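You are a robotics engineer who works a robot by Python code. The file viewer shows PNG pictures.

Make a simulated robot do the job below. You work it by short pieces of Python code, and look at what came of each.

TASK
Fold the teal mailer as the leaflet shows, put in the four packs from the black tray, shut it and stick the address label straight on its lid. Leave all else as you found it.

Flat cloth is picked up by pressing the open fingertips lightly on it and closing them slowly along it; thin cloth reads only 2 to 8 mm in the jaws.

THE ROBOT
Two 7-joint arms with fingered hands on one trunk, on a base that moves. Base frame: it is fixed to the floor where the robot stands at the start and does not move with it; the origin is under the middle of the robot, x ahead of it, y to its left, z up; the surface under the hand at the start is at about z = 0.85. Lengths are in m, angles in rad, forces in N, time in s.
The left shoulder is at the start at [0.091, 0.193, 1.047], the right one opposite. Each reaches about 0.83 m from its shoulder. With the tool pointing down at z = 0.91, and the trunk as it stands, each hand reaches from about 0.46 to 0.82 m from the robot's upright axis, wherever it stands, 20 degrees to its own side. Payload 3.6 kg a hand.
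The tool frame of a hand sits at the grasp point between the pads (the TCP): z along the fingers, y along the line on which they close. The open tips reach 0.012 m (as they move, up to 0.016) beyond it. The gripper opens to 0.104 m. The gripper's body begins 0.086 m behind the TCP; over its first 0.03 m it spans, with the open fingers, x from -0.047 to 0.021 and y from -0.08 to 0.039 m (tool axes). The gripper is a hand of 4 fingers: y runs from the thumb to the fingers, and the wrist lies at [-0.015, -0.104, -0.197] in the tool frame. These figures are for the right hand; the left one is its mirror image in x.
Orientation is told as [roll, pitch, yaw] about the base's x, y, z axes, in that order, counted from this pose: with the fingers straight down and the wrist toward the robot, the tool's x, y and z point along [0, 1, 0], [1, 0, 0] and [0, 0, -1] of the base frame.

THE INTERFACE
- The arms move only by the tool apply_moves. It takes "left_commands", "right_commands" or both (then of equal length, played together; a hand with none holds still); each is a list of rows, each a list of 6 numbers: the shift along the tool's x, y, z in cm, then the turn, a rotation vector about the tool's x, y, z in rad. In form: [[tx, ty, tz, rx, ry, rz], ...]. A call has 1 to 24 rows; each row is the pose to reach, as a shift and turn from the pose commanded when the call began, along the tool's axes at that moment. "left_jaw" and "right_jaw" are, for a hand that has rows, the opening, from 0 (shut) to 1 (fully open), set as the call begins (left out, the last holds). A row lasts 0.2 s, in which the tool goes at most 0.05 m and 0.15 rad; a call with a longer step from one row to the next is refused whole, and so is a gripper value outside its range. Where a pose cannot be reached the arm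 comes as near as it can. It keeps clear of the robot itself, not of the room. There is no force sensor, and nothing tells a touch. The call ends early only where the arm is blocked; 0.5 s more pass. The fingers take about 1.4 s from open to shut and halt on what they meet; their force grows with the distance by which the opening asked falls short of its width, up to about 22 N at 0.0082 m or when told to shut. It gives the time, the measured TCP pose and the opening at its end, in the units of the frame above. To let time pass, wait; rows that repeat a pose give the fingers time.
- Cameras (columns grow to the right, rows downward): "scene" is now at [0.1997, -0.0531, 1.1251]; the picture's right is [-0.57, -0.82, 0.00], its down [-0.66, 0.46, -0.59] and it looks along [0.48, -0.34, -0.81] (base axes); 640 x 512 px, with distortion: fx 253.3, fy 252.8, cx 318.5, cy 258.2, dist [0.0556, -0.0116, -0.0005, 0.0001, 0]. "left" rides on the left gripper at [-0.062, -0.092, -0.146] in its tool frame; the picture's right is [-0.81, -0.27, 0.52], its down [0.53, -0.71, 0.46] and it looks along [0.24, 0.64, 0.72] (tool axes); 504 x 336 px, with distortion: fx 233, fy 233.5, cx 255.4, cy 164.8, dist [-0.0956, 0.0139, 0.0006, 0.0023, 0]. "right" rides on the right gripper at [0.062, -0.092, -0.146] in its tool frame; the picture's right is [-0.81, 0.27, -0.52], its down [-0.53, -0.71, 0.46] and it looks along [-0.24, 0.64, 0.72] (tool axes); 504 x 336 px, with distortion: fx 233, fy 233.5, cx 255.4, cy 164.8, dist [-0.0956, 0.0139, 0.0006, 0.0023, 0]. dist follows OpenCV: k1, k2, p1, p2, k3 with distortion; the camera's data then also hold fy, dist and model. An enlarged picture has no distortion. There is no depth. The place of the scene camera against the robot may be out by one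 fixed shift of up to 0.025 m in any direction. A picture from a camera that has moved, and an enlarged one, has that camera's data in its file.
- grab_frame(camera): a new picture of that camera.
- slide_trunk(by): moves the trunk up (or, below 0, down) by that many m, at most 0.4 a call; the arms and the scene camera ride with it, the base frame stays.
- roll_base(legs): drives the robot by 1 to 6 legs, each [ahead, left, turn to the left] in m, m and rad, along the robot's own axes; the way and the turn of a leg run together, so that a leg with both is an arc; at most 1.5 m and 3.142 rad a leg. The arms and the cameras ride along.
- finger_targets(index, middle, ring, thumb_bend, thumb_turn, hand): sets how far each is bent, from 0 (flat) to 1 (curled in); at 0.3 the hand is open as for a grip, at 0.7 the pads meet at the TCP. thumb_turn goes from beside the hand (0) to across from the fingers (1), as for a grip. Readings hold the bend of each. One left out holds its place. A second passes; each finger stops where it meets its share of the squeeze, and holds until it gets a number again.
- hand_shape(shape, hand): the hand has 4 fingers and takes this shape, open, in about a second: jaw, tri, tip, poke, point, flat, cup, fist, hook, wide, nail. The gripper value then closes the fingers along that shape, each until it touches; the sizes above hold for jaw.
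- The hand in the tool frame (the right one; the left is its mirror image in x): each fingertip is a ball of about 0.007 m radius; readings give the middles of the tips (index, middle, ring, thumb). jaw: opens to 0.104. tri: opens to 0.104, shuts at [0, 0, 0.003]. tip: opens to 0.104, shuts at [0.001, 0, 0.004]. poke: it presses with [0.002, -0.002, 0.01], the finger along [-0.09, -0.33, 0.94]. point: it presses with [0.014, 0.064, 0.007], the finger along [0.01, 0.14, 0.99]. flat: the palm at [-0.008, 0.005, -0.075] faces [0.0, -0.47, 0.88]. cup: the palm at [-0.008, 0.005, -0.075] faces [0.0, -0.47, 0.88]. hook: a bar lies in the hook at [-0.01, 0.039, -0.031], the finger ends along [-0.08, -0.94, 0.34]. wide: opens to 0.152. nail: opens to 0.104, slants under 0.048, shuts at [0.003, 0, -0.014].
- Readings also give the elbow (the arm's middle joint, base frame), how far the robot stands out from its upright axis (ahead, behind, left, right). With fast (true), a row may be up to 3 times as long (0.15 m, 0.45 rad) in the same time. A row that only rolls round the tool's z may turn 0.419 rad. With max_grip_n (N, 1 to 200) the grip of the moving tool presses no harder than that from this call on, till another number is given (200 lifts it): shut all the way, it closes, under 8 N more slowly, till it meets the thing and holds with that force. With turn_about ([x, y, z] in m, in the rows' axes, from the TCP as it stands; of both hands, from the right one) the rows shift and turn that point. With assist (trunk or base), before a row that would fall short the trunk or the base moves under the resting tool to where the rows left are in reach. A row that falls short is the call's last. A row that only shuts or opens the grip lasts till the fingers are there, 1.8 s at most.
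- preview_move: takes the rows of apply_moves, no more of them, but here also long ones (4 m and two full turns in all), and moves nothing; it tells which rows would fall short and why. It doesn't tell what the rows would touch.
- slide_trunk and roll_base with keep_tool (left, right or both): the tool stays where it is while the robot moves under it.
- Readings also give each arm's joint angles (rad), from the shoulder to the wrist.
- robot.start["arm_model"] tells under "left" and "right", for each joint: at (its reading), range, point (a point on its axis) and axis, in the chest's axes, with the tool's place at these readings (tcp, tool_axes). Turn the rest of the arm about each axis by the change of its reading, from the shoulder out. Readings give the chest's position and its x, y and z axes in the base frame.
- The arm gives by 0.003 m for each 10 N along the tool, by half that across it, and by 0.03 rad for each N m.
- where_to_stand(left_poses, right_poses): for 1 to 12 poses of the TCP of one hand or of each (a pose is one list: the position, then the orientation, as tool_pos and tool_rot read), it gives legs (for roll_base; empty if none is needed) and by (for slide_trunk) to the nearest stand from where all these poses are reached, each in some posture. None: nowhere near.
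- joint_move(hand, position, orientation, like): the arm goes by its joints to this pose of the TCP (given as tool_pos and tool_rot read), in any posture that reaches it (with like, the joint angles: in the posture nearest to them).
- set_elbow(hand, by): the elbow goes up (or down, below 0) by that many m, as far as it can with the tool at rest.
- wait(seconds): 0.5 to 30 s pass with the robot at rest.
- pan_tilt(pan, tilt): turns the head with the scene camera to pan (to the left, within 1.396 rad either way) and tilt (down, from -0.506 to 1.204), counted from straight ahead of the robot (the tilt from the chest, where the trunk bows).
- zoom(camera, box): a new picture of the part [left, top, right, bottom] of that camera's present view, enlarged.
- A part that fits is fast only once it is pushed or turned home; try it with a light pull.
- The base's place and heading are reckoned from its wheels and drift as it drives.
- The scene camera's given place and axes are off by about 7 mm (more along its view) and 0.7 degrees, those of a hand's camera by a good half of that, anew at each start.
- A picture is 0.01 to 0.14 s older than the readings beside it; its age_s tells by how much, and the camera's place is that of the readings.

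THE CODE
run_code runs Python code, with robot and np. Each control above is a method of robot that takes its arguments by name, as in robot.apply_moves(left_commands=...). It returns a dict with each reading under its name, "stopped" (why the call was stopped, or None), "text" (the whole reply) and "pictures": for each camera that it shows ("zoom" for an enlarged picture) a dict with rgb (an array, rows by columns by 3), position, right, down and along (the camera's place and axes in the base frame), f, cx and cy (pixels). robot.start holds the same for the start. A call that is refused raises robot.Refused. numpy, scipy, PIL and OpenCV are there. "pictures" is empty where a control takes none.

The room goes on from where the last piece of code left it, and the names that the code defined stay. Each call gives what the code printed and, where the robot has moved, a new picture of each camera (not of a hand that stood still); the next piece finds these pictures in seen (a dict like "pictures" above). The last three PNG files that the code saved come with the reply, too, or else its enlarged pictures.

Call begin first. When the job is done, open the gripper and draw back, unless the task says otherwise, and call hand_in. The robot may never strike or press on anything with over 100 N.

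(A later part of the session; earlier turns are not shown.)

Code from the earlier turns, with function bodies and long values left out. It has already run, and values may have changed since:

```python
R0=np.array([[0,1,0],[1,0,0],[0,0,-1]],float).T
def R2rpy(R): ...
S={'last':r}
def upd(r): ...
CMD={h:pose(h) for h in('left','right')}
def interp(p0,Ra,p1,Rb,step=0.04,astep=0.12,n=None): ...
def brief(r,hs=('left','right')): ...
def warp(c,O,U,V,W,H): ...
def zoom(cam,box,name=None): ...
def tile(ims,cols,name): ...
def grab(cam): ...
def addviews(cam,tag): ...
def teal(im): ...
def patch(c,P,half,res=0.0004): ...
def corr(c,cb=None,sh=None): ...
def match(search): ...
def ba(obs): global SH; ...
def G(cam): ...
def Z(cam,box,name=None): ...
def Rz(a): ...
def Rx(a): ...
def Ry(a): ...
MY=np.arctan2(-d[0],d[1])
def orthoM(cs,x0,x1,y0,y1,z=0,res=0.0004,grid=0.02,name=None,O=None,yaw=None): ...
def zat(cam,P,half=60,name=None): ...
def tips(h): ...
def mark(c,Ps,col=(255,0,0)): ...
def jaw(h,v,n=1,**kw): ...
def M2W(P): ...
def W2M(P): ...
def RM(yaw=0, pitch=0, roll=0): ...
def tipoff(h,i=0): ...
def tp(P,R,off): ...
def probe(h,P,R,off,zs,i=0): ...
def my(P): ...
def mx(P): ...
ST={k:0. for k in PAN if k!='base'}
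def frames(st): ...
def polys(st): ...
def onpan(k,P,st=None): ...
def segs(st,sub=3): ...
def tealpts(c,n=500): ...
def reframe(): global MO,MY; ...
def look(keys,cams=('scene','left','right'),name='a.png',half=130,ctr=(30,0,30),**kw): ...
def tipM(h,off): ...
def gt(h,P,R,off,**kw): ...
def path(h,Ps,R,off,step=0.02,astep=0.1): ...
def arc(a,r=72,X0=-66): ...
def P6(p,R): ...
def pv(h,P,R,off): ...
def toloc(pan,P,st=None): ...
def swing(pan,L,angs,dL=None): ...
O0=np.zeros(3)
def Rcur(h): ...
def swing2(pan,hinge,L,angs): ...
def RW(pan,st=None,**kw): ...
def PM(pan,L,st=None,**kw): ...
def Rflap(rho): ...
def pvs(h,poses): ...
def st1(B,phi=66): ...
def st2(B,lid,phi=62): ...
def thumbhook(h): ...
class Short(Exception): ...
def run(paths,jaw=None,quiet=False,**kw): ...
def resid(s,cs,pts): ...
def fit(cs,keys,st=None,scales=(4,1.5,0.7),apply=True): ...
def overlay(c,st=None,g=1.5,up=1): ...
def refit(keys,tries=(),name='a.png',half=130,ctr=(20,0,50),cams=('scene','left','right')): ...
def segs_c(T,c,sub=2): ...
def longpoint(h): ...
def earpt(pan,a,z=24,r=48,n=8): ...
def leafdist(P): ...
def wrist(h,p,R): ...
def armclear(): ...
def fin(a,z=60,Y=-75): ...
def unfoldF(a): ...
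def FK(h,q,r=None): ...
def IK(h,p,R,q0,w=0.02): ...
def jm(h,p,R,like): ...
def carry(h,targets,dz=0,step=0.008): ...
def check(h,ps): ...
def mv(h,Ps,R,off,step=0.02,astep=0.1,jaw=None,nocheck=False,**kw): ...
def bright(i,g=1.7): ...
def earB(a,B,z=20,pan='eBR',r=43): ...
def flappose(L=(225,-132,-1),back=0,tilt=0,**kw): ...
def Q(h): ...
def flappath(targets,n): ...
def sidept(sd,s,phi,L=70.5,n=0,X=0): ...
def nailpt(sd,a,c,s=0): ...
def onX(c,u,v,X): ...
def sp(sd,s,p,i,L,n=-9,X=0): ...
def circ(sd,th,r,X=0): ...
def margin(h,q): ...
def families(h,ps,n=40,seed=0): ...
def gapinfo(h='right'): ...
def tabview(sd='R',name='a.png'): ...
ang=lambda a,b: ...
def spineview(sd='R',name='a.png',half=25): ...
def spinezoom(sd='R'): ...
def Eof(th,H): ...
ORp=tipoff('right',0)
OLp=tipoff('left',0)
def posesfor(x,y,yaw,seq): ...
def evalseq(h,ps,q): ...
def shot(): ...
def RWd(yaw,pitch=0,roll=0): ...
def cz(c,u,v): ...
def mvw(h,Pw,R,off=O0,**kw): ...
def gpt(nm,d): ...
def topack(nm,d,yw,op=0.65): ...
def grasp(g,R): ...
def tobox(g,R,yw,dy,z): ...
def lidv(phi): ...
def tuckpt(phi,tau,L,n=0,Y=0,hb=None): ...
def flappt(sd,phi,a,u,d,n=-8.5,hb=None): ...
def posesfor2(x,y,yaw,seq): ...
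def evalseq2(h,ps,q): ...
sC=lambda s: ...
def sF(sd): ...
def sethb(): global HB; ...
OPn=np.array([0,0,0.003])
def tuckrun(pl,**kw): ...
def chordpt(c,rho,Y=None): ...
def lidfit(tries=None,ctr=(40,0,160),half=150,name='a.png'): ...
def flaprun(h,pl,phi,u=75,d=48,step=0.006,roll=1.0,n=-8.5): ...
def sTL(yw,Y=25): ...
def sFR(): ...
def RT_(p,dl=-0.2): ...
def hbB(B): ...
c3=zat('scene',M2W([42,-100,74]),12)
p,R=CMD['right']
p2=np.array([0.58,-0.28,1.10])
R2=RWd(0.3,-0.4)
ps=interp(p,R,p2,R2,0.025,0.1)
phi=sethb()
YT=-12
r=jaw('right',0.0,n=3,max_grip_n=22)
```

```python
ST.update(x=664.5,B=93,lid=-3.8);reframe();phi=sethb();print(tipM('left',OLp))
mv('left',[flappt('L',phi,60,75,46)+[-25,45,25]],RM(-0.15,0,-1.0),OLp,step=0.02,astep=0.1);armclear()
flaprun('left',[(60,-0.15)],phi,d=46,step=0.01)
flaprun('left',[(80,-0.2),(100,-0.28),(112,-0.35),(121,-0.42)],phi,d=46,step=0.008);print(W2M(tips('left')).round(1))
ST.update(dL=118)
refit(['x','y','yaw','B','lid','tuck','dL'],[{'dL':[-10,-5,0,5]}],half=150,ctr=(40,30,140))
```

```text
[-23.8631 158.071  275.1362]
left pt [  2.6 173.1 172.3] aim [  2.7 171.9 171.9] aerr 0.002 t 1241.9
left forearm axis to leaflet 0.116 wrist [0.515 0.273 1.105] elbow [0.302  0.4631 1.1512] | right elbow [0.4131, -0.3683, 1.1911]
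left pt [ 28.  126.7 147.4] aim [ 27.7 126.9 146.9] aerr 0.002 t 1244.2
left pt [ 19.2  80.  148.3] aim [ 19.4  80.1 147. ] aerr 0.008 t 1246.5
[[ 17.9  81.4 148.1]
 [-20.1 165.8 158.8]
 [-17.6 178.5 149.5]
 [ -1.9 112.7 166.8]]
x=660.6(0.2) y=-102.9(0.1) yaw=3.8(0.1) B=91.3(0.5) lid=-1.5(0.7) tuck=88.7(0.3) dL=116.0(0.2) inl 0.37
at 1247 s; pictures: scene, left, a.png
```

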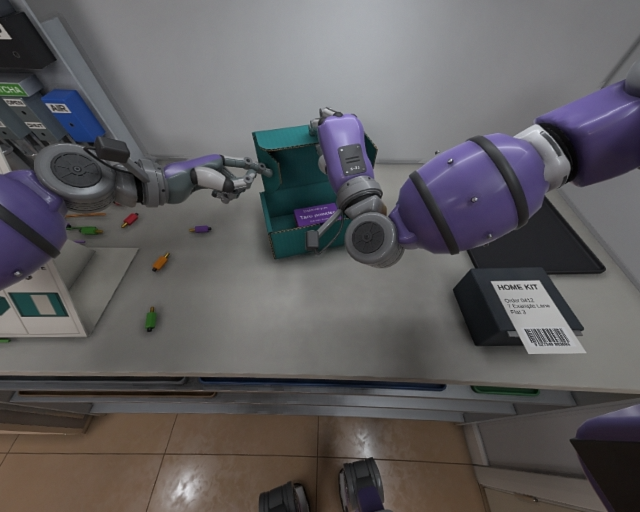

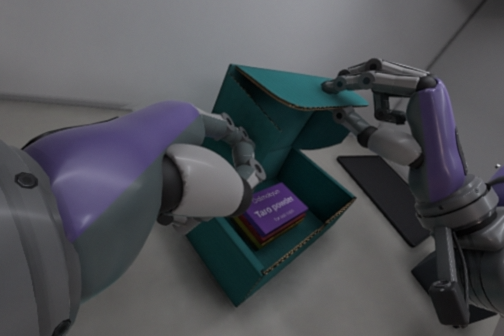

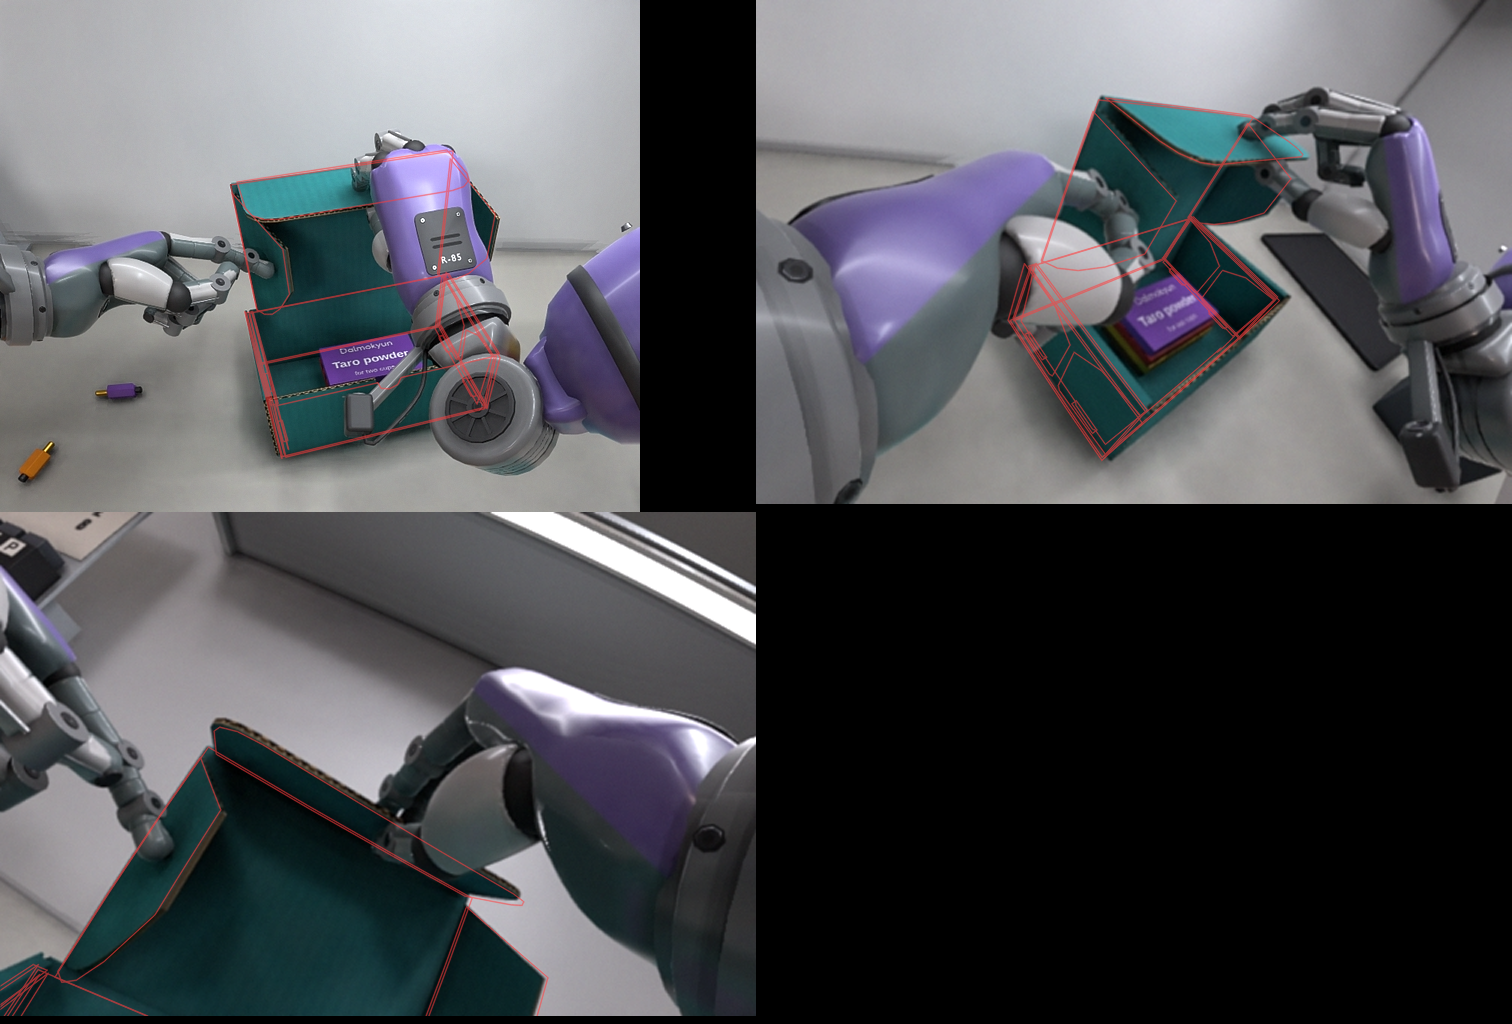

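```python
reframe();phi=sethb()
flaprun('left',[(124,-0.45),(131,-0.52)],phi,d=46,step=0.005);print(W2M(tips('left')).round(1));armclear()
ST.update(dL=127)
refit(['x','y','yaw','B','lid','tuck','dL'],[{'dL':[-10,-5,0,5]}],half=150,ctr=(40,30,140),name='b.png')
upd(robot.wait(seconds=3))
flaprun('left',[(112,-0.4),(92,-0.3),(70,-0.25)],phi,d=46,step=0.01)
ST.update(dL=88)
refit(['x','y','yaw','B','lid','tuck','dL'],[{'dL':[-10,-5,0,5,10]}],half=150,ctr=(40,30,140))
```

```text
left pt [ 24.3  73.8 148.1] aim [ 24.5  72.7 146.7] aerr 0.006 t 1247.9
[[ 22.6  74.8 148.7]
 [ -6.8 162.8 158.8]
 [ -3.2 175.3 149.5]
 [  6.4 108.2 166.7]]
left forearm axis to leaflet 0.079 wrist [0.609 0.209 1.08 ] elbow [0.3764 0.3818 1.0936] | right elbow [0.4123, -0.3676, 1.1926]
x=661.0(0.2) y=-102.3(0.1) yaw=3.2(0.1) B=91.6(0.4) lid=-1.8(0.6) tuck=88.8(0.2) dL=124.9(0.2) inl 0.39
left pt [ 25.7 119.1 148.1] aim [ 24.4 120.2 146.7] aerr 0.008 t 1252.6
x=661.5(0.3) y=-103.7(0.1) yaw=3.4(0.1) B=89.2(0.4) lid=2.0(0.7) tuck=87.1(0.3) dL=95.7(0.1) inl 0.41
at 1253 s; pictures: scene, left, b.png, a.png
```

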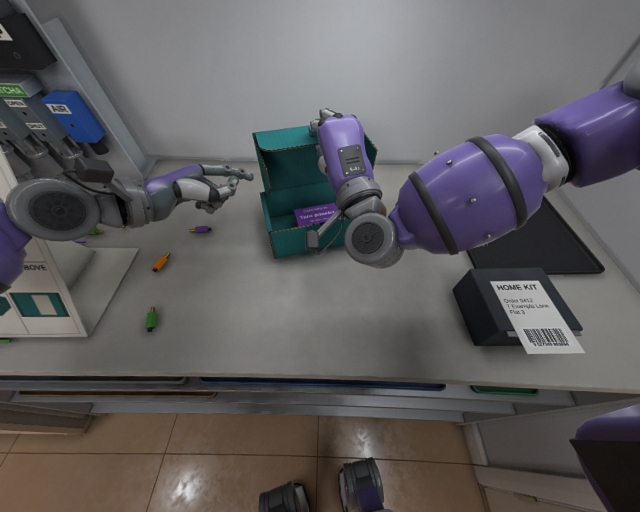

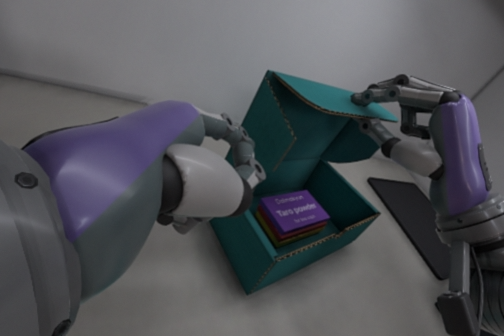

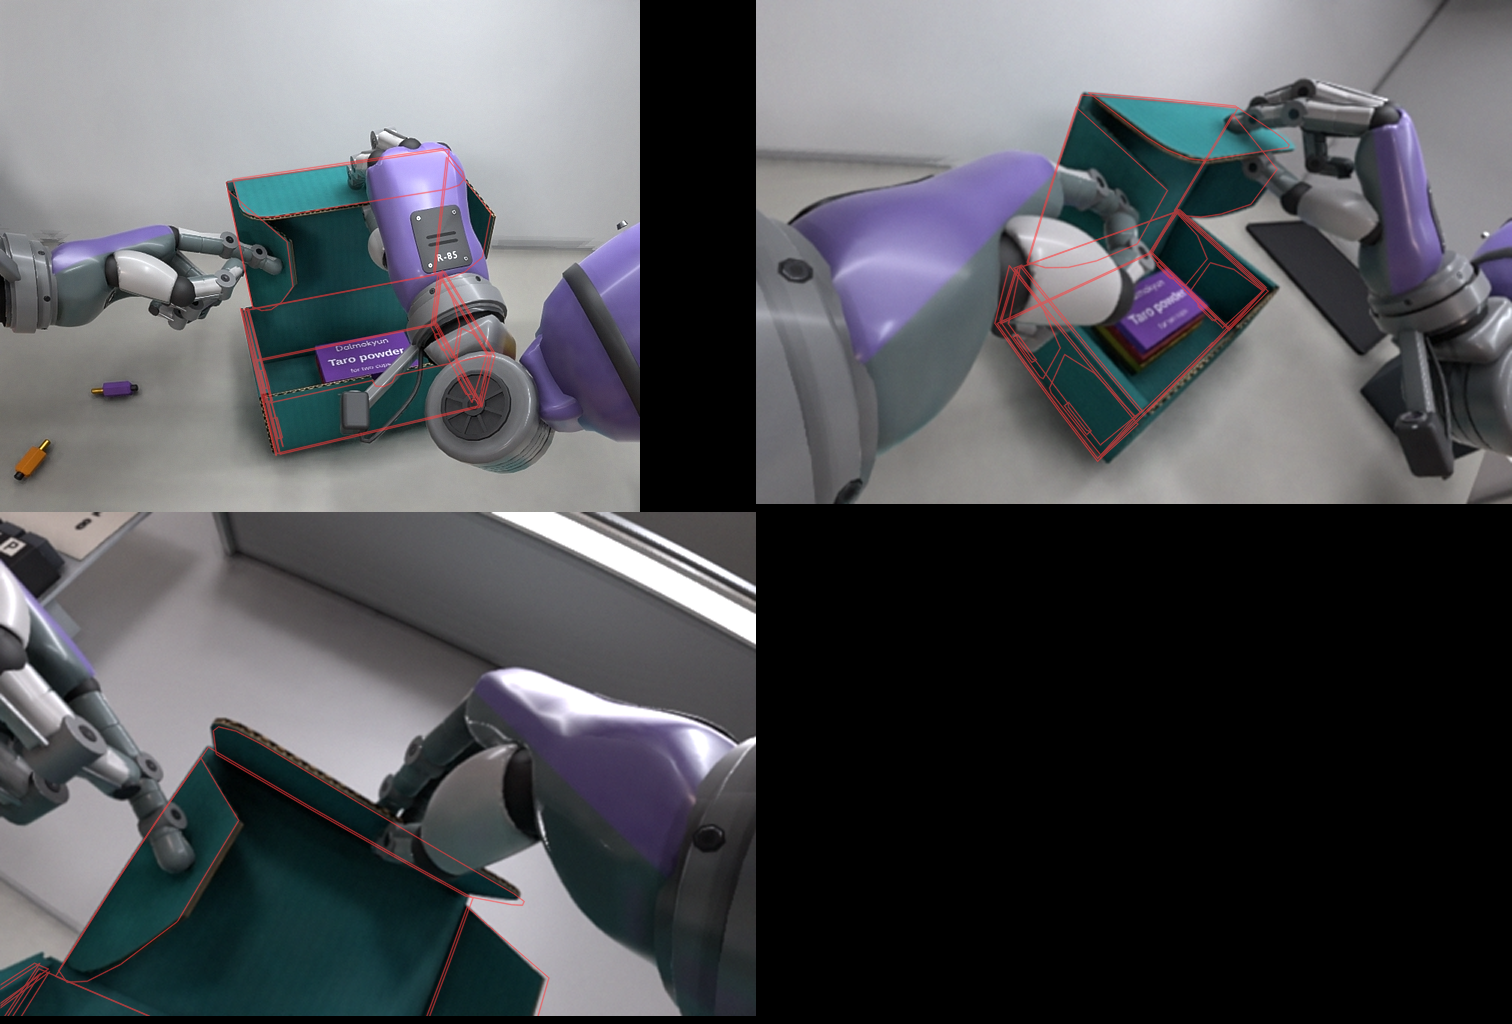

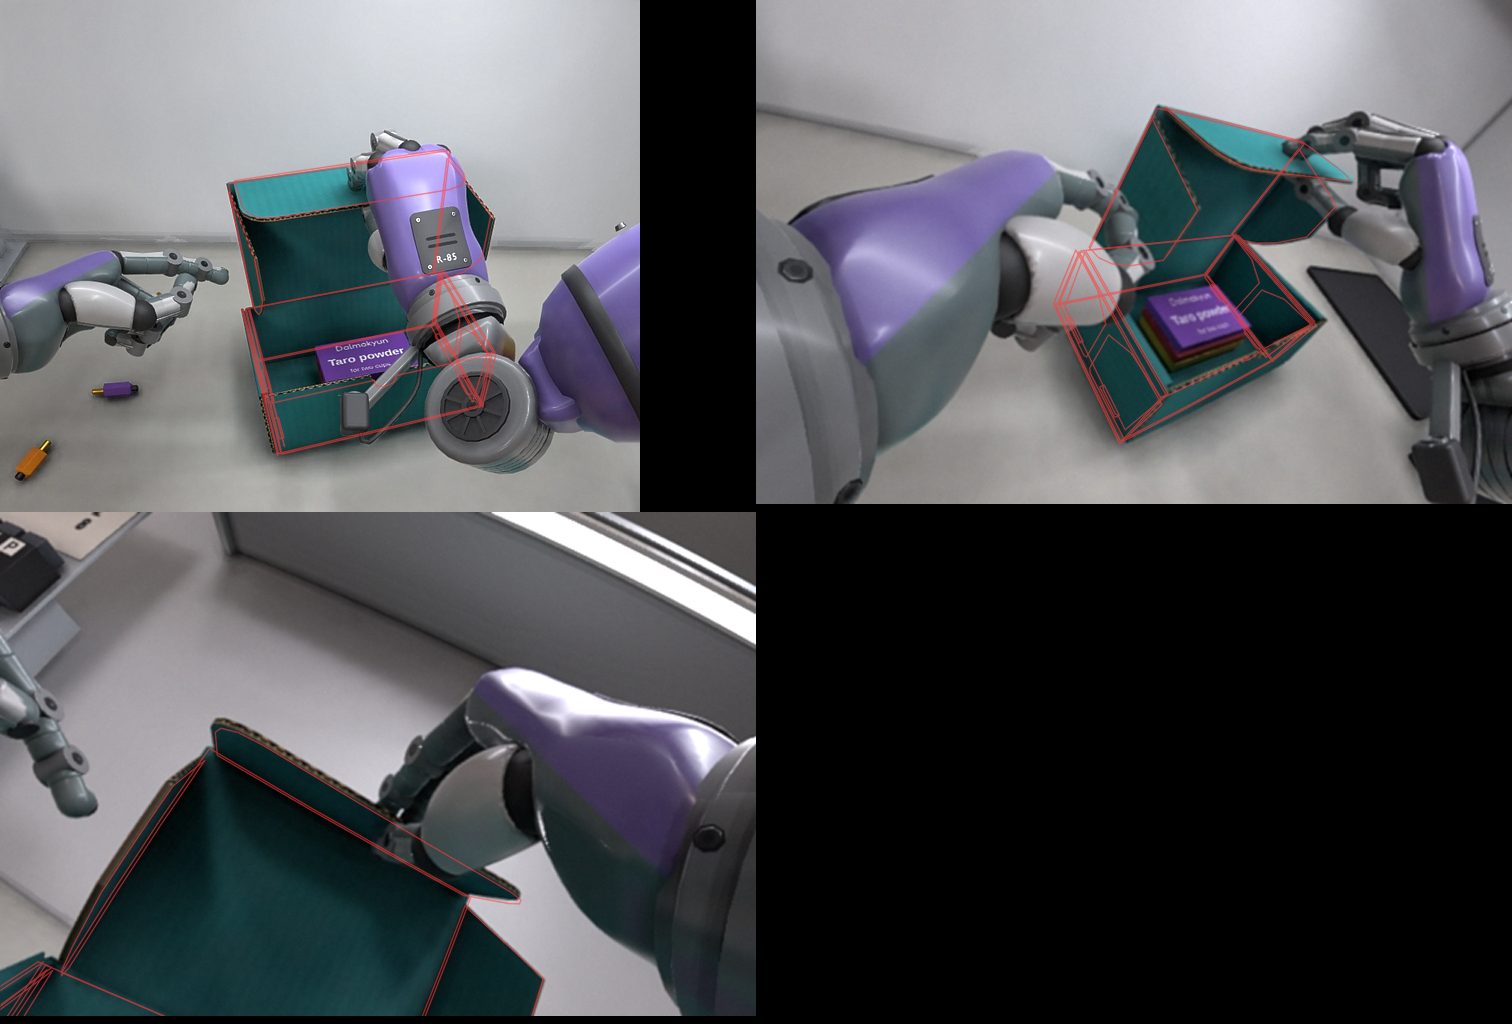

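```python
reframe();phi=sethb()
p=tipM('left',OLp);mv('left',[p+[-50,35,25]],RM(-0.35,0,-0.9),OLp);armclear()
def sFR2():
    return [([0,-200,180],0.3,0,0.5,ORp)]+[(flappt('R',3,a,78,46),yw,0,1.0,ORp) for a,yw in [(55,0),(90,0.1)]]+[(flappt('R',f,90,78,46),0.1,0,1.0,ORp) for f in [15,35]]
q=np.array([0.682,1.557,-0.6,1.778,2.766,-0.616,-0.353])
for c in [(661,-104,3.4),(645,-102,0)]:
    print(c,evalseq2('right',posesfor2(*c,sFR2()),q))
```

```text
left pt [-26.6 156.5 173.2] aim [-27.1 156.2 171.7] aerr 0.006 t 1253.7
left forearm axis to leaflet 0.125 wrist [0.515 0.265 1.123] elbow [0.3027 0.4631 1.1491] | right elbow [0.4136, -0.367, 1.1953]
(661, -104, 3.4) m 0.58 e 0.001 prn 0.134 wd 0.46-0.50 z 1.04
(645, -102, 0) m 0.59 e 0.001 prn 0.131 wd 0.43-0.46 z 1.04
at 1254 s; pictures: scene, left
```

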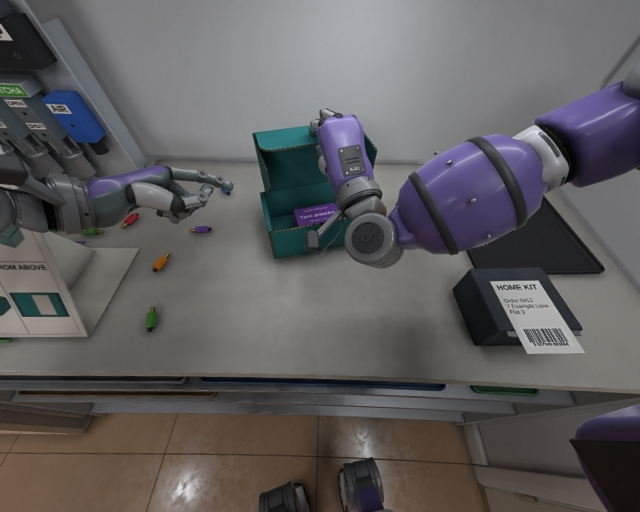

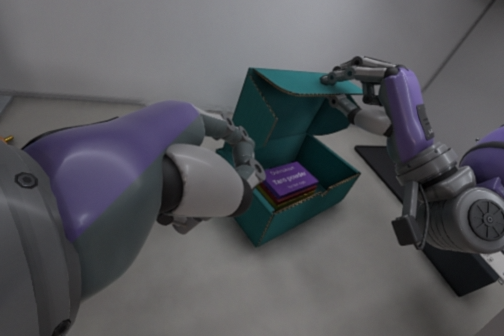

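```python
pr=tipM('right',OPn);YT=pr[1];yw=R2rpy(CMD['right'][1])[2]-MY;print(pr,yw)
ST.update(B=88);sethb()
mv('right',[tuckpt(3,80,47,Y=YT),tuckpt(7,69,47,Y=YT)],[RM(yw,-1.18),RM(yw,-1.12)],OPn,step=0.004)
carry('right',[[ST['x']-2,ST['y'],-2]],dz=2)
jaw('right',0.33,n=3,max_grip_n=200)
p,R=CMD['right'];run({'right':interp(p,R,p-R[:,2]*0.05,R,0.015)})
p,R=CMD['right'];p2=np.array([0.61,-0.28,1.10]);R2=RWd(0.3,-0.4)
ps=interp(p,R,p2,R2,0.025,0.1);check('right',ps);run({'right':ps});brief(S['last'],['right'])
ST.update(tuck=68,lid=8,B=88,dR=72,yaw=1)
refit(['x','y','yaw','B','lid','tuck','dL','dR'],[{'x':[-10,-5,0,5],'yaw':[-2,0,2,4]},{'lid':[-4,0,4],'tuck':[-6,-3,0,3,6]}],half=150,ctr=(40,0,140))
```

```text
[ 20.673   -7.7805 199.7889] -0.0037022405222657886
right pt [  6.8  -6.3 211.7] aim [  7.3  -7.8 210.4] aerr 0.011 t 1255.0
every row is in reach
right at [  0.3  -7.6 215.2]
right at [-44.1  -4.7 239.1]
right at [ -62.6 -172.8  250.7]
right pos [ 0.6093 -0.2799  1.1012] rot [-0.002 -0.4    0.304] gap 0.0324 elbow [0.2042, -0.4992, 1.2421] q [-0.11, 1.71, 0.621, 2.152, 1.157, -0.616, 0.648]
x=653.4(0.2) y=-102.2(0.2) yaw=1.3(0.1) B=90.8(0.5) lid=3.8(0.8) tuck=74.8(0.5) dL=100.4(0.4) dR=70.3(0.4) inl 0.61
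at 1262 s; pictures: scene, right, a.png
```

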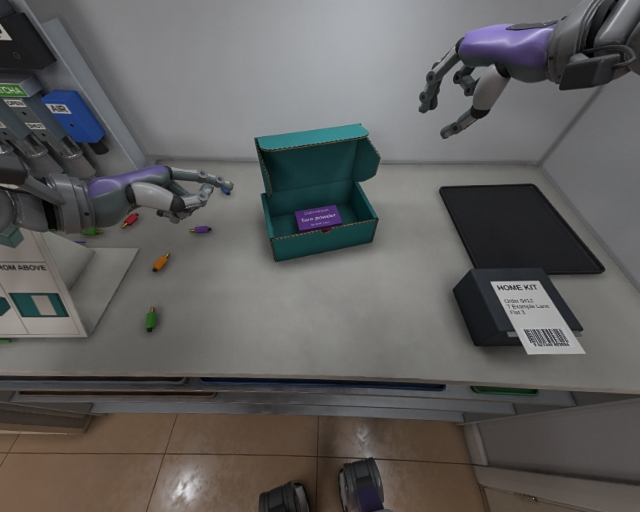

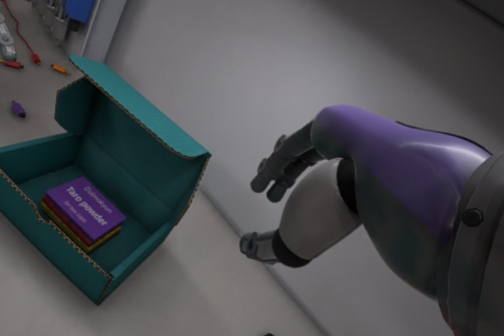

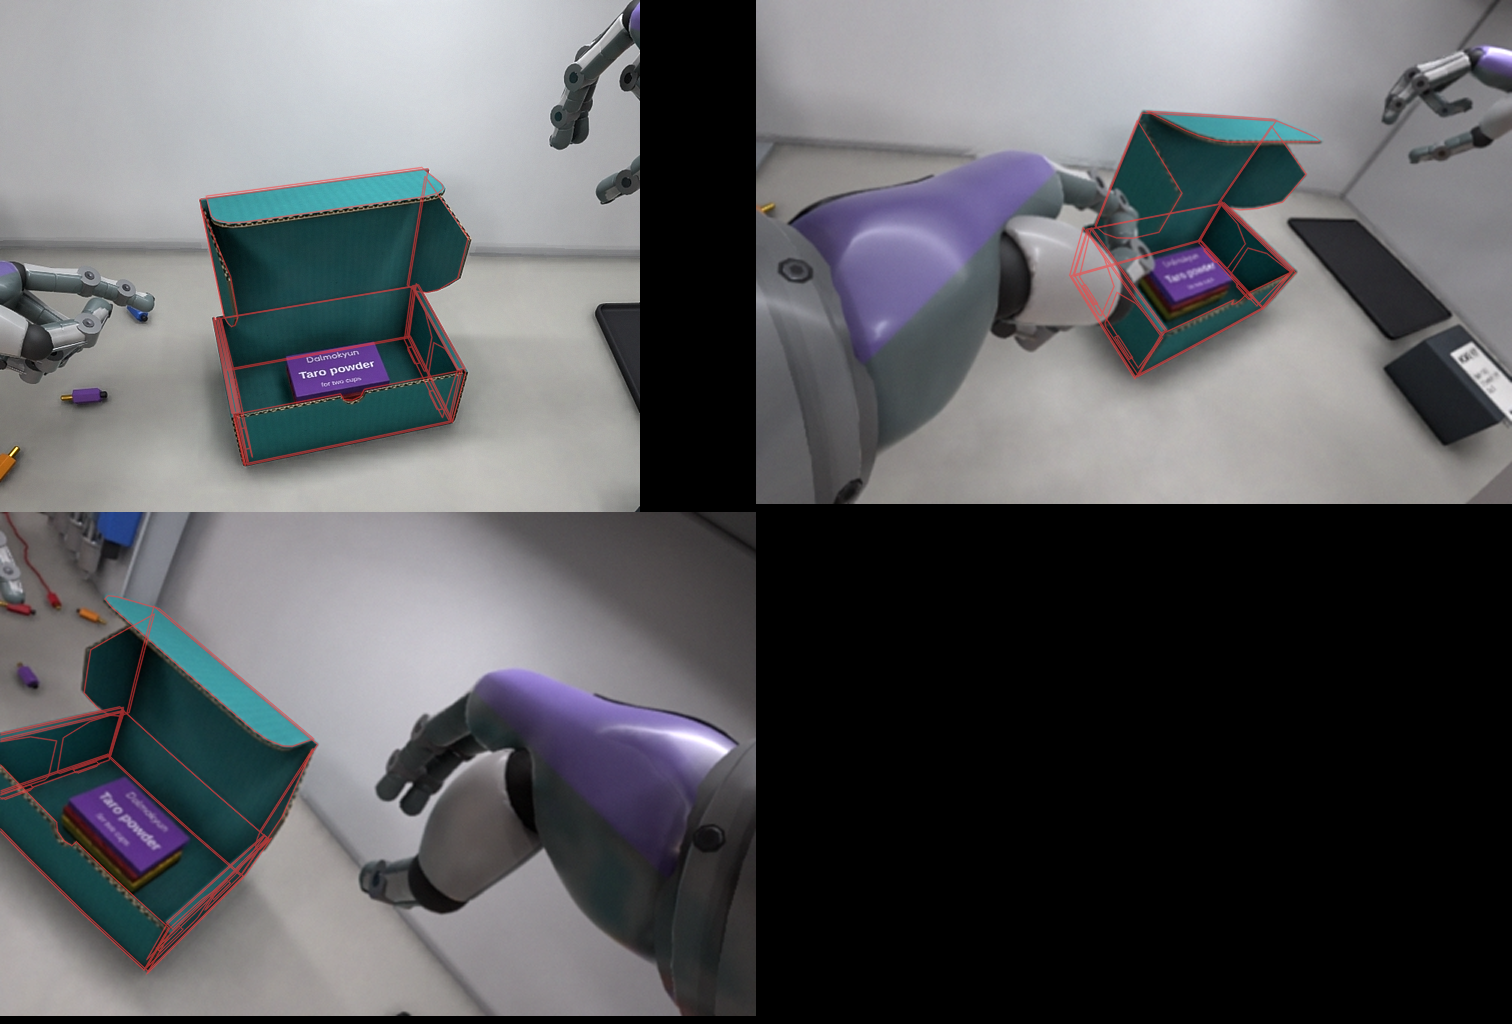

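```python
ST.update(B=88,lid=7.5,tuck=71);reframe();phi=sethb();YL=12;print(tipM('left',O0))
mv('left',[[-70,170,225]],RM(-0.3,-0.5,-0.3),O0,step=0.025,astep=0.1);armclear()
upd(robot.hand_shape(shape='tri',hand='left'));jaw('left',0.35,n=2)
mv('left',[tuckpt(phi,71,115,Y=YL+40),tuckpt(phi,71,88,Y=YL)],[RT_(-1.0),RT_(-1.12)],OPn,step=0.02,astep=0.1);armclear();brief(S['last'],['left'])
refit(['x','y','yaw','B','lid','tuck'],half=150,ctr=(40,0,160))
```

```text
[-82.535  181.5295 161.5308]
left pt [-69.4 171.1 225.9] aim [-70 170 225] aerr 0.006 t 1263.7
left forearm axis to leaflet 0.251 wrist [0.427 0.186 1.187] elbow [0.3199 0.4539 1.1668] | right elbow [0.2012, -0.4996, 1.2356]
left pt [-30.   10.9 219.6] aim [-29.4  12.  219.9] aerr 0.003 t 1269.8
left forearm axis to leaflet 0.179 wrist [ 0.403 -0.043  1.06 ] elbow [0.4274 0.2442 1.0596] | right elbow [0.204, -0.4991, 1.2383]
left pos [ 0.6205 -0.0915  1.0714] rot [-0.201 -1.123  0.024] gap 0.0363 elbow [0.4274, 0.2442, 1.0596] q [1.559, 0.26, -1.62, 2.007, -0.674, -1.6, 1.614]
x=653.5(0.2) y=-103.2(0.1) yaw=1.1(0.1) B=90.4(0.4) lid=4.6(0.6) tuck=74.1(0.3) inl 0.49
at 1270 s; pictures: scene, left, a.png
```

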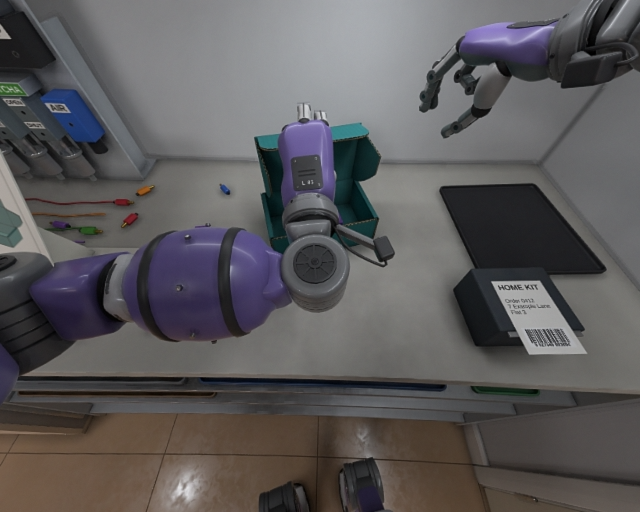

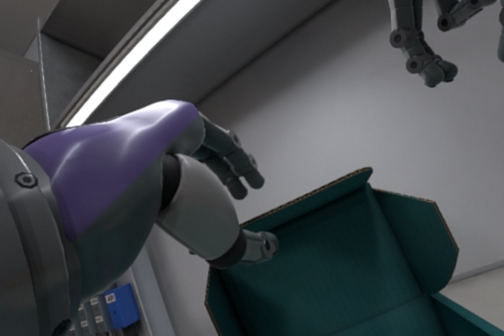

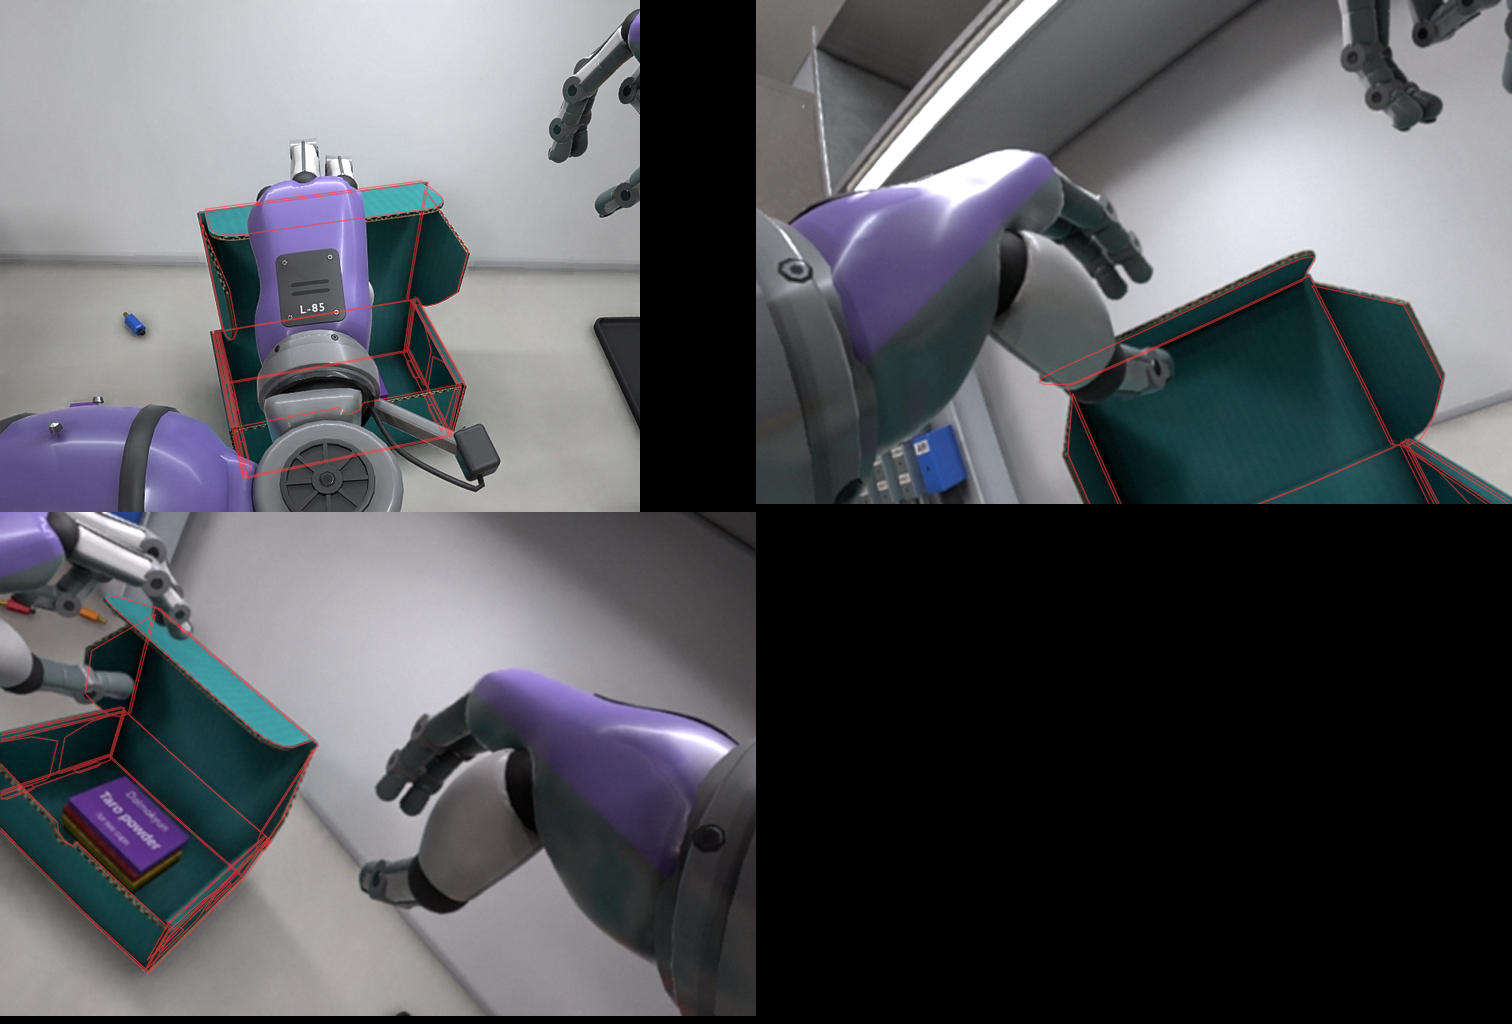

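```python
ST.update(B=89,lid=6.5,tuck=72.5);reframe();phi=sethb()
mv('left',[tuckpt(phi,72.5,47,Y=YL)],RT_(-1.15),OPn,step=0.008)
jaw('left',0.1,n=2);r=jaw('left',0.0,n=3,max_grip_n=22);print(r['left_finger_gap'])
mv('left',[tuckpt(3.5,80,47,Y=YL)-[0,0,1.5],tuckpt(2,87,47,Y=YL)-[0,0,2.5]],[RT_(-1.2),RT_(-1.25)],OPn,step=0.004);armclear()
ST.update(lid=3,tuck=86)
upd(robot.hand_shape(shape='point',hand='right'))
refit(['x','y','yaw','B','lid','tuck'],[{'lid':[-4,0,4],'tuck':[-6,-3,0,3,6]},{'x':[0,3,6]}],half=150,ctr=(40,0,160),name='b.png')
reframe();phi=sethb()
mv('right',[flappt('R',phi,50,78,46)+[-15,-45,20]],RM(0.05,0,1.0),ORp,step=0.025,astep=0.1);brief(S['last'],['right'])
flaprun('right',[(52,0)],phi,u=78,d=46,step=0.012)
flaprun('right',[(66,0.0),(78,0.05),(90,0.1)],phi,u=78,d=46);print(W2M(tips('right')).round(1))
ST.update(dR=89)
refit(['x','y','yaw','B','lid','tuck','dR','dL'],[{'dR':[-8,-4,0,4],'lid':[-3,0,3]},{'yaw':[-2,0],'y':[0,2,4]}],half=150,ctr=(40,-30,140))
```

```text
left pt [  8.1  13.8 210.7] aim [  9.   12.  209.2] aerr 0.010 t 1271.1
0.0
left pt [ 15.1  12.9 202.8] aim [ 15.8  12.  198.2] aerr 0.015 t 1275.7
left forearm axis to leaflet 0.179 wrist [ 0.452 -0.04   1.012] elbow [0.4283 0.2436 1.0594] | right elbow [0.204, -0.4991, 1.2383]
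x=654.3(0.2) y=-101.1(0.1) yaw=0.3(0.1) B=90.3(0.5) lid=3.5(0.8) tuck=83.8(0.3) inl 0.40
right pt [  15.9 -177.5  168.3] aim [  15.7 -177.6  167.4] aerr 0.010 t 1280.0
right pos [ 0.6091 -0.2891  1.0067] rot [0.998 0.002 0.065] gap 0.0 elbow [0.2448, -0.4927, 1.1965] q [-1.002, 1.782, 1.1, 1.562, 2.883, -0.661, -0.365]
right pt [  27.  -130.1  147.5] aim [  29.5 -131.5  147.3] aerr 0.002 t 1281.5
right pt [  14.7 -104.3  148.3] aim [  14.5 -105.   146.3] aerr 0.004 t 1283.2
[[  15.5 -103.   148.5]
 [ -48.1 -171.5  159.6]
 [ -50.8 -183.1  149. ]
 [ -15.9 -127.3  165.1]]
x=655.6(0.2) y=-101.9(0.2) yaw=0.5(0.1) B=91.1(0.4) lid=2.5(0.7) tuck=85.2(0.3) dR=95.3(0.2) dL=101.2(0.3) inl 0.40
at 1283 s; pictures: scene, right, left, b.png, a.png
```

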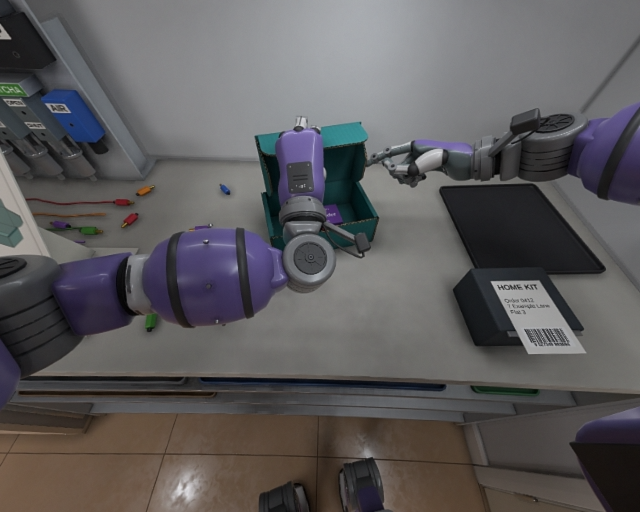

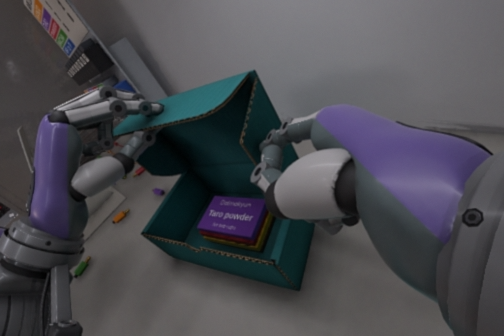

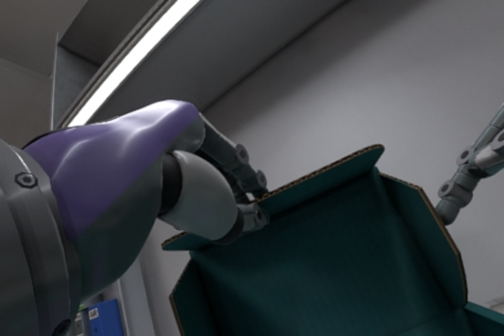

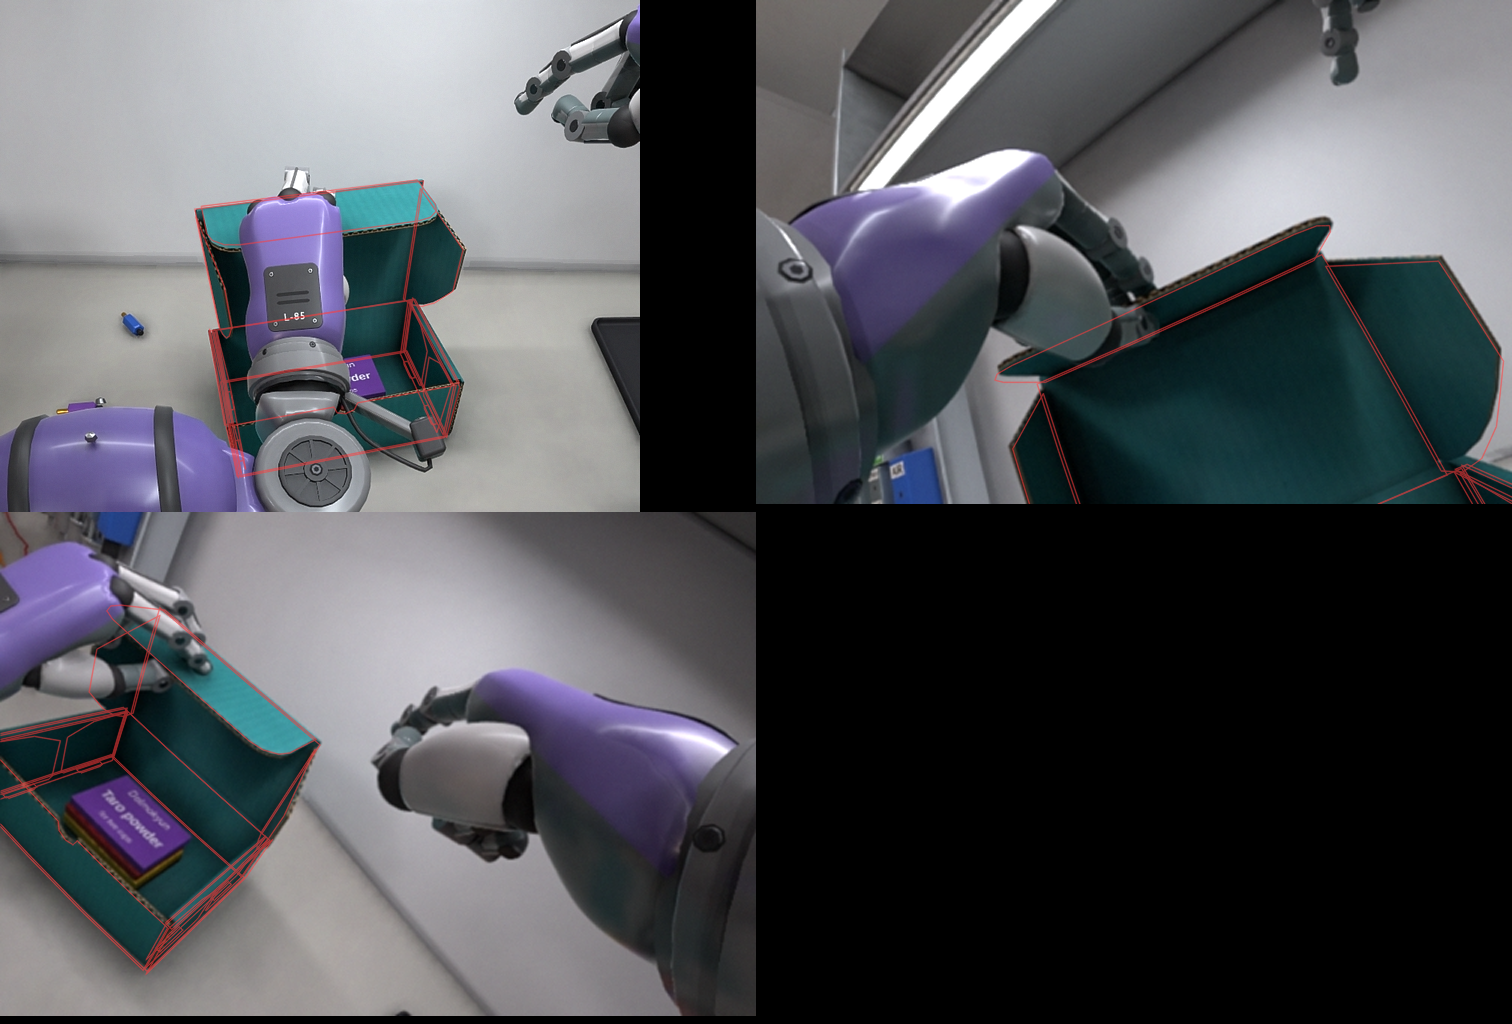

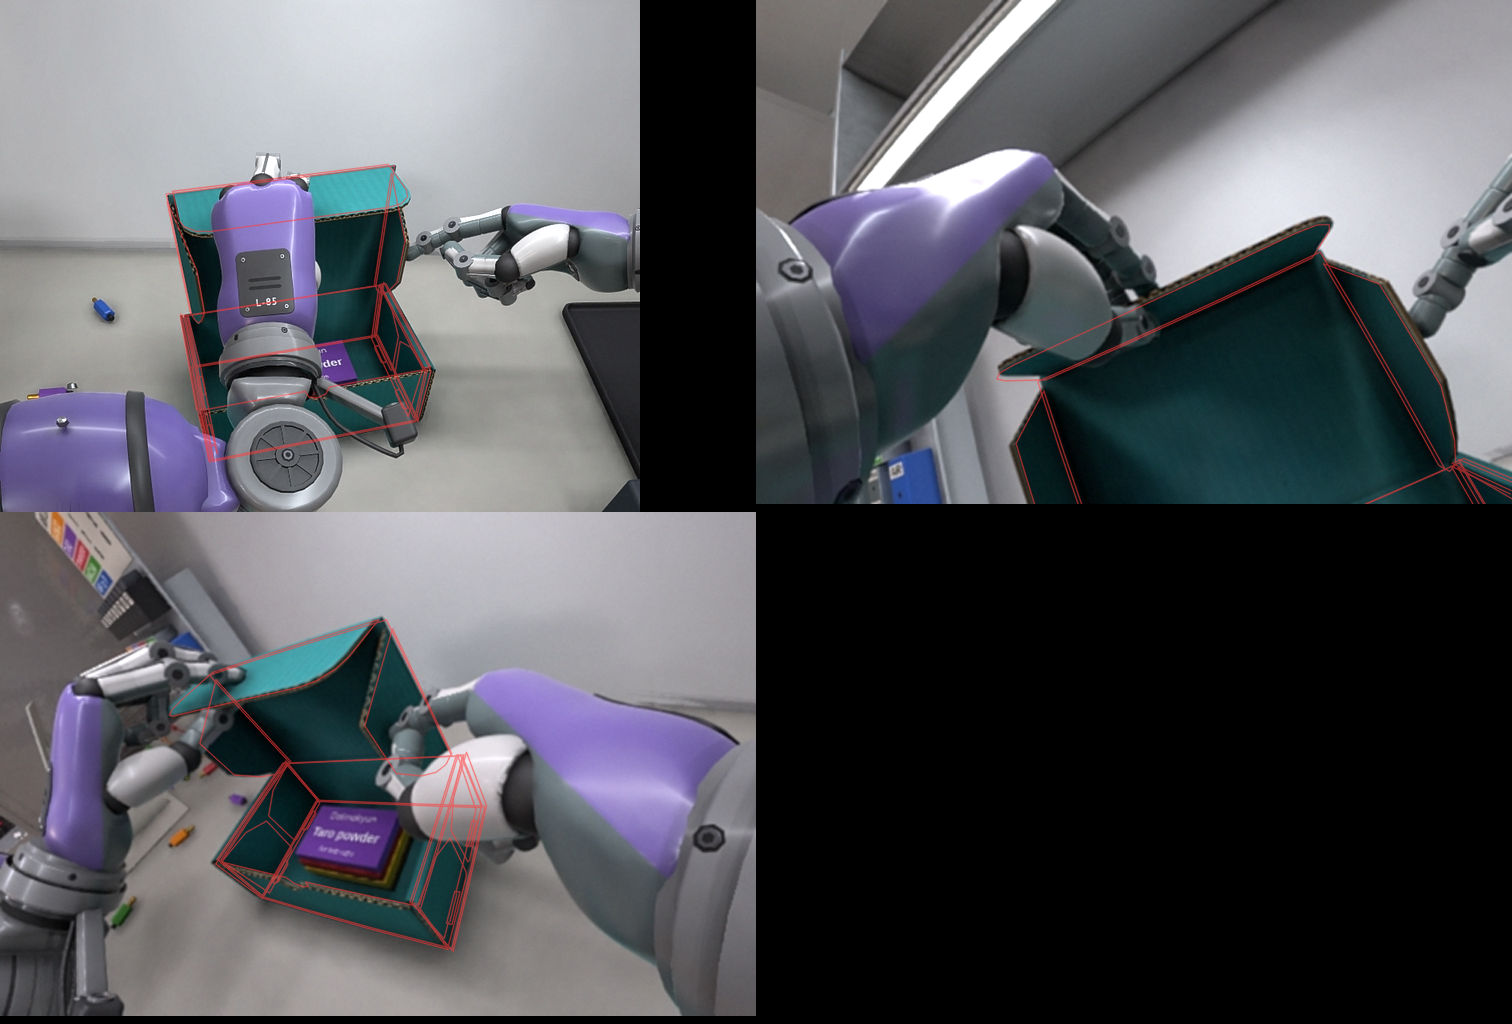

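```python
reframe();ST.update(B=89.5,lid=4);phi=sethb()
pl=tipM('left',OPn);YL=pl[1];yawL=R2rpy(CMD['left'][1]@Ry(0.2))[2]-MY;print(pl,yawL)
key=np.array([[3,86,89.5,-1.25],[10,85,89.5,-1.3],[17,84,90,-1.33],[23,83,90,-1.36],[34,81,90,-1.4]])
PLs=[];PRs=[];Rr=CMD['right'][1]
for f in np.linspace(4.5,34,20):
    t,B,pt=[np.interp(f,key[:,0],key[:,i]) for i in (1,2,3)]
    Rl=Rz(MY+yawL)@Ry(pt)@R0@Ry(-0.2)
    PLs.append((M2W(tuckpt(f,t,46.5,Y=YL,hb=hbB(B))-[0,0,2.5])-Rl@OPn,Rl))
    PRs.append((M2W(flappt('R',f,88,78,46,hb=hbB(B)))-Rr@ORp,Rr))
print(W2M(PLs[0][0]),W2M(CMD['left'][0]),W2M(PRs[0][0]),W2M(CMD['right'][0]))
check('left',PLs);check('right',PRs)
run({'left':PLs[:9],'right':PRs[:9]})
jaw('left',0.0,n=1,max_grip_n=10)
run({'left':PLs[9:15],'right':PRs[9:15]})
ST.update(B=90,lid=25,tuck=83)
refit(['x','y','yaw','B','lid','tuck','dR','dL'],[{'lid':[-9,-6,-3,0,3],'tuck':[-4,0,4,8]},{'x':[-6,-3,0,3],'y':[-3,0,3]}],half=150,ctr=(0,-10,110))
c=zat('scene',M2W([35,-100,80]),25);c3=zat('scene',M2W([35,100,80]),25);tile([bright(c3,2.5),bright(c,2.5)],2,'b.png')
```

```text
[ 13.516   10.8651 198.2309] 0.010294083671844959
[  7.2453  11.4323 197.7664] [ 10.7198  11.4324 199.1581] [ -46.699  -119.1428  133.4665] [ -48.7715 -116.7473  134.0769]
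Traceback (most recent call last):
  File "code278", line 11, in <module>
    check('left',PLs);check('right',PRs)
                      ~~~~~^^^^^^^^^^^^^
  File "code75", line 5, in check
    if not t.startswith('every'): raise Short('preview %d rows: '%len(idx)+t)
                                  ^^^^^^^^^^^^^^^^^^^^^^^^^^^^^^^^^^^^^^^^^^^
Short: preview 20 rows: right hand would fall short: row 12, 13, 14, 15, 16, 17, 18, 19, 20 (row 12: joint 1, 5 at its end (1 is at the shoulder); short by 0.004 m and 0.017 rad; another posture of the arm reaches the last pose; with assist the robot looks for a place from which the rows are in reach)
at 1283 s; pictures: scene
```

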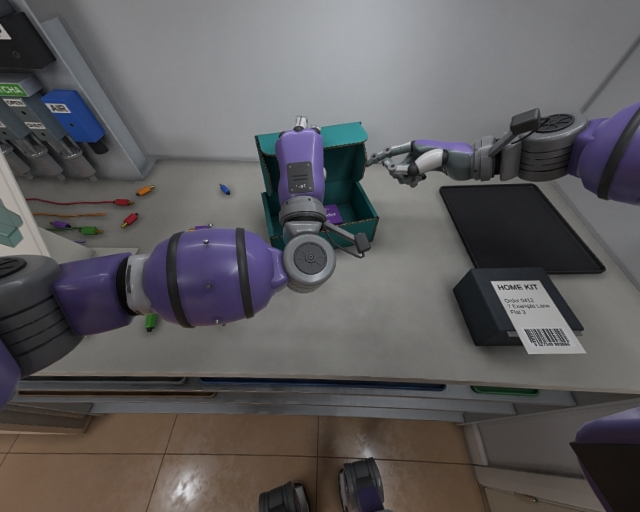

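```python
print(Q('right'),[j['range'] for j in robot.start['arm_model']['right']['joints']] if 'joints' in robot.start['arm_model']['right'] else robot.start['arm_model']['right'].keys())
def mkR(dyaw,dp,dr):
    out=[]
    for f in np.linspace(4.5,34,20):
        s=(f-3)/31;B=np.interp(f,key[:,0],key[:,2]);R_=Rz(MY+0.1+dyaw*s)@Ry(dp*s)@Rx(1.0+dr*s)@R0
        out.append((M2W(flappt('R',f,88,78,46,hb=hbB(B)))-R_@ORp,R_))
    return out
for a in [(0,0.2,0),(0,-0.2,0),(0.2,0,0),(-0.15,0,0),(0,0,-0.2),(0,-0.35,-0.1)]:
    print(a,pvs('right',mkR(*a))[:150])
```

```text
[-1.098  1.857  1.15   1.691  2.873 -0.487 -0.36 ] dict_keys(['at', 'range', 'point', 'axis', 'slides', 'tcp', 'tool_axes'])
(0, 0.2, 0) every row is in reach
(0, -0.2, 0) right hand would fall short: row 3, 4, 5, 6, 7, 8, 9, 10, 11, 12, 13, 14, 15, 16, 17, 18, 19, 20 (row 3: joint 1, 5 at its end (1 is at the shoulder);
(0.2, 0, 0) right hand would fall short: row 8, 9, 10, 11, 12, 13, 14, 15, 16, 17, 18, 19, 20 (row 8: joint 1, 5 at its end (1 is at the shoulder); short by 0.004
(-0.15, 0, 0) right hand would fall short: row 17, 18, 19, 20 (row 17: joint 1, 5 at its end (1 is at the shoulder); short by 0.004 m and 0.017 rad; another posture
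(0, 0, -0.2) every row is in reach
(0, -0.35, -0.1) right hand would fall short: row 3, 4, 5, 6, 7, 8, 9, 10, 11, 12, 13, 14, 15, 16, 17, 18, 19, 20 (row 3: joint 1, 5 at its end (1 is at the shoulder);
at 1283 s; pictures: scene
```

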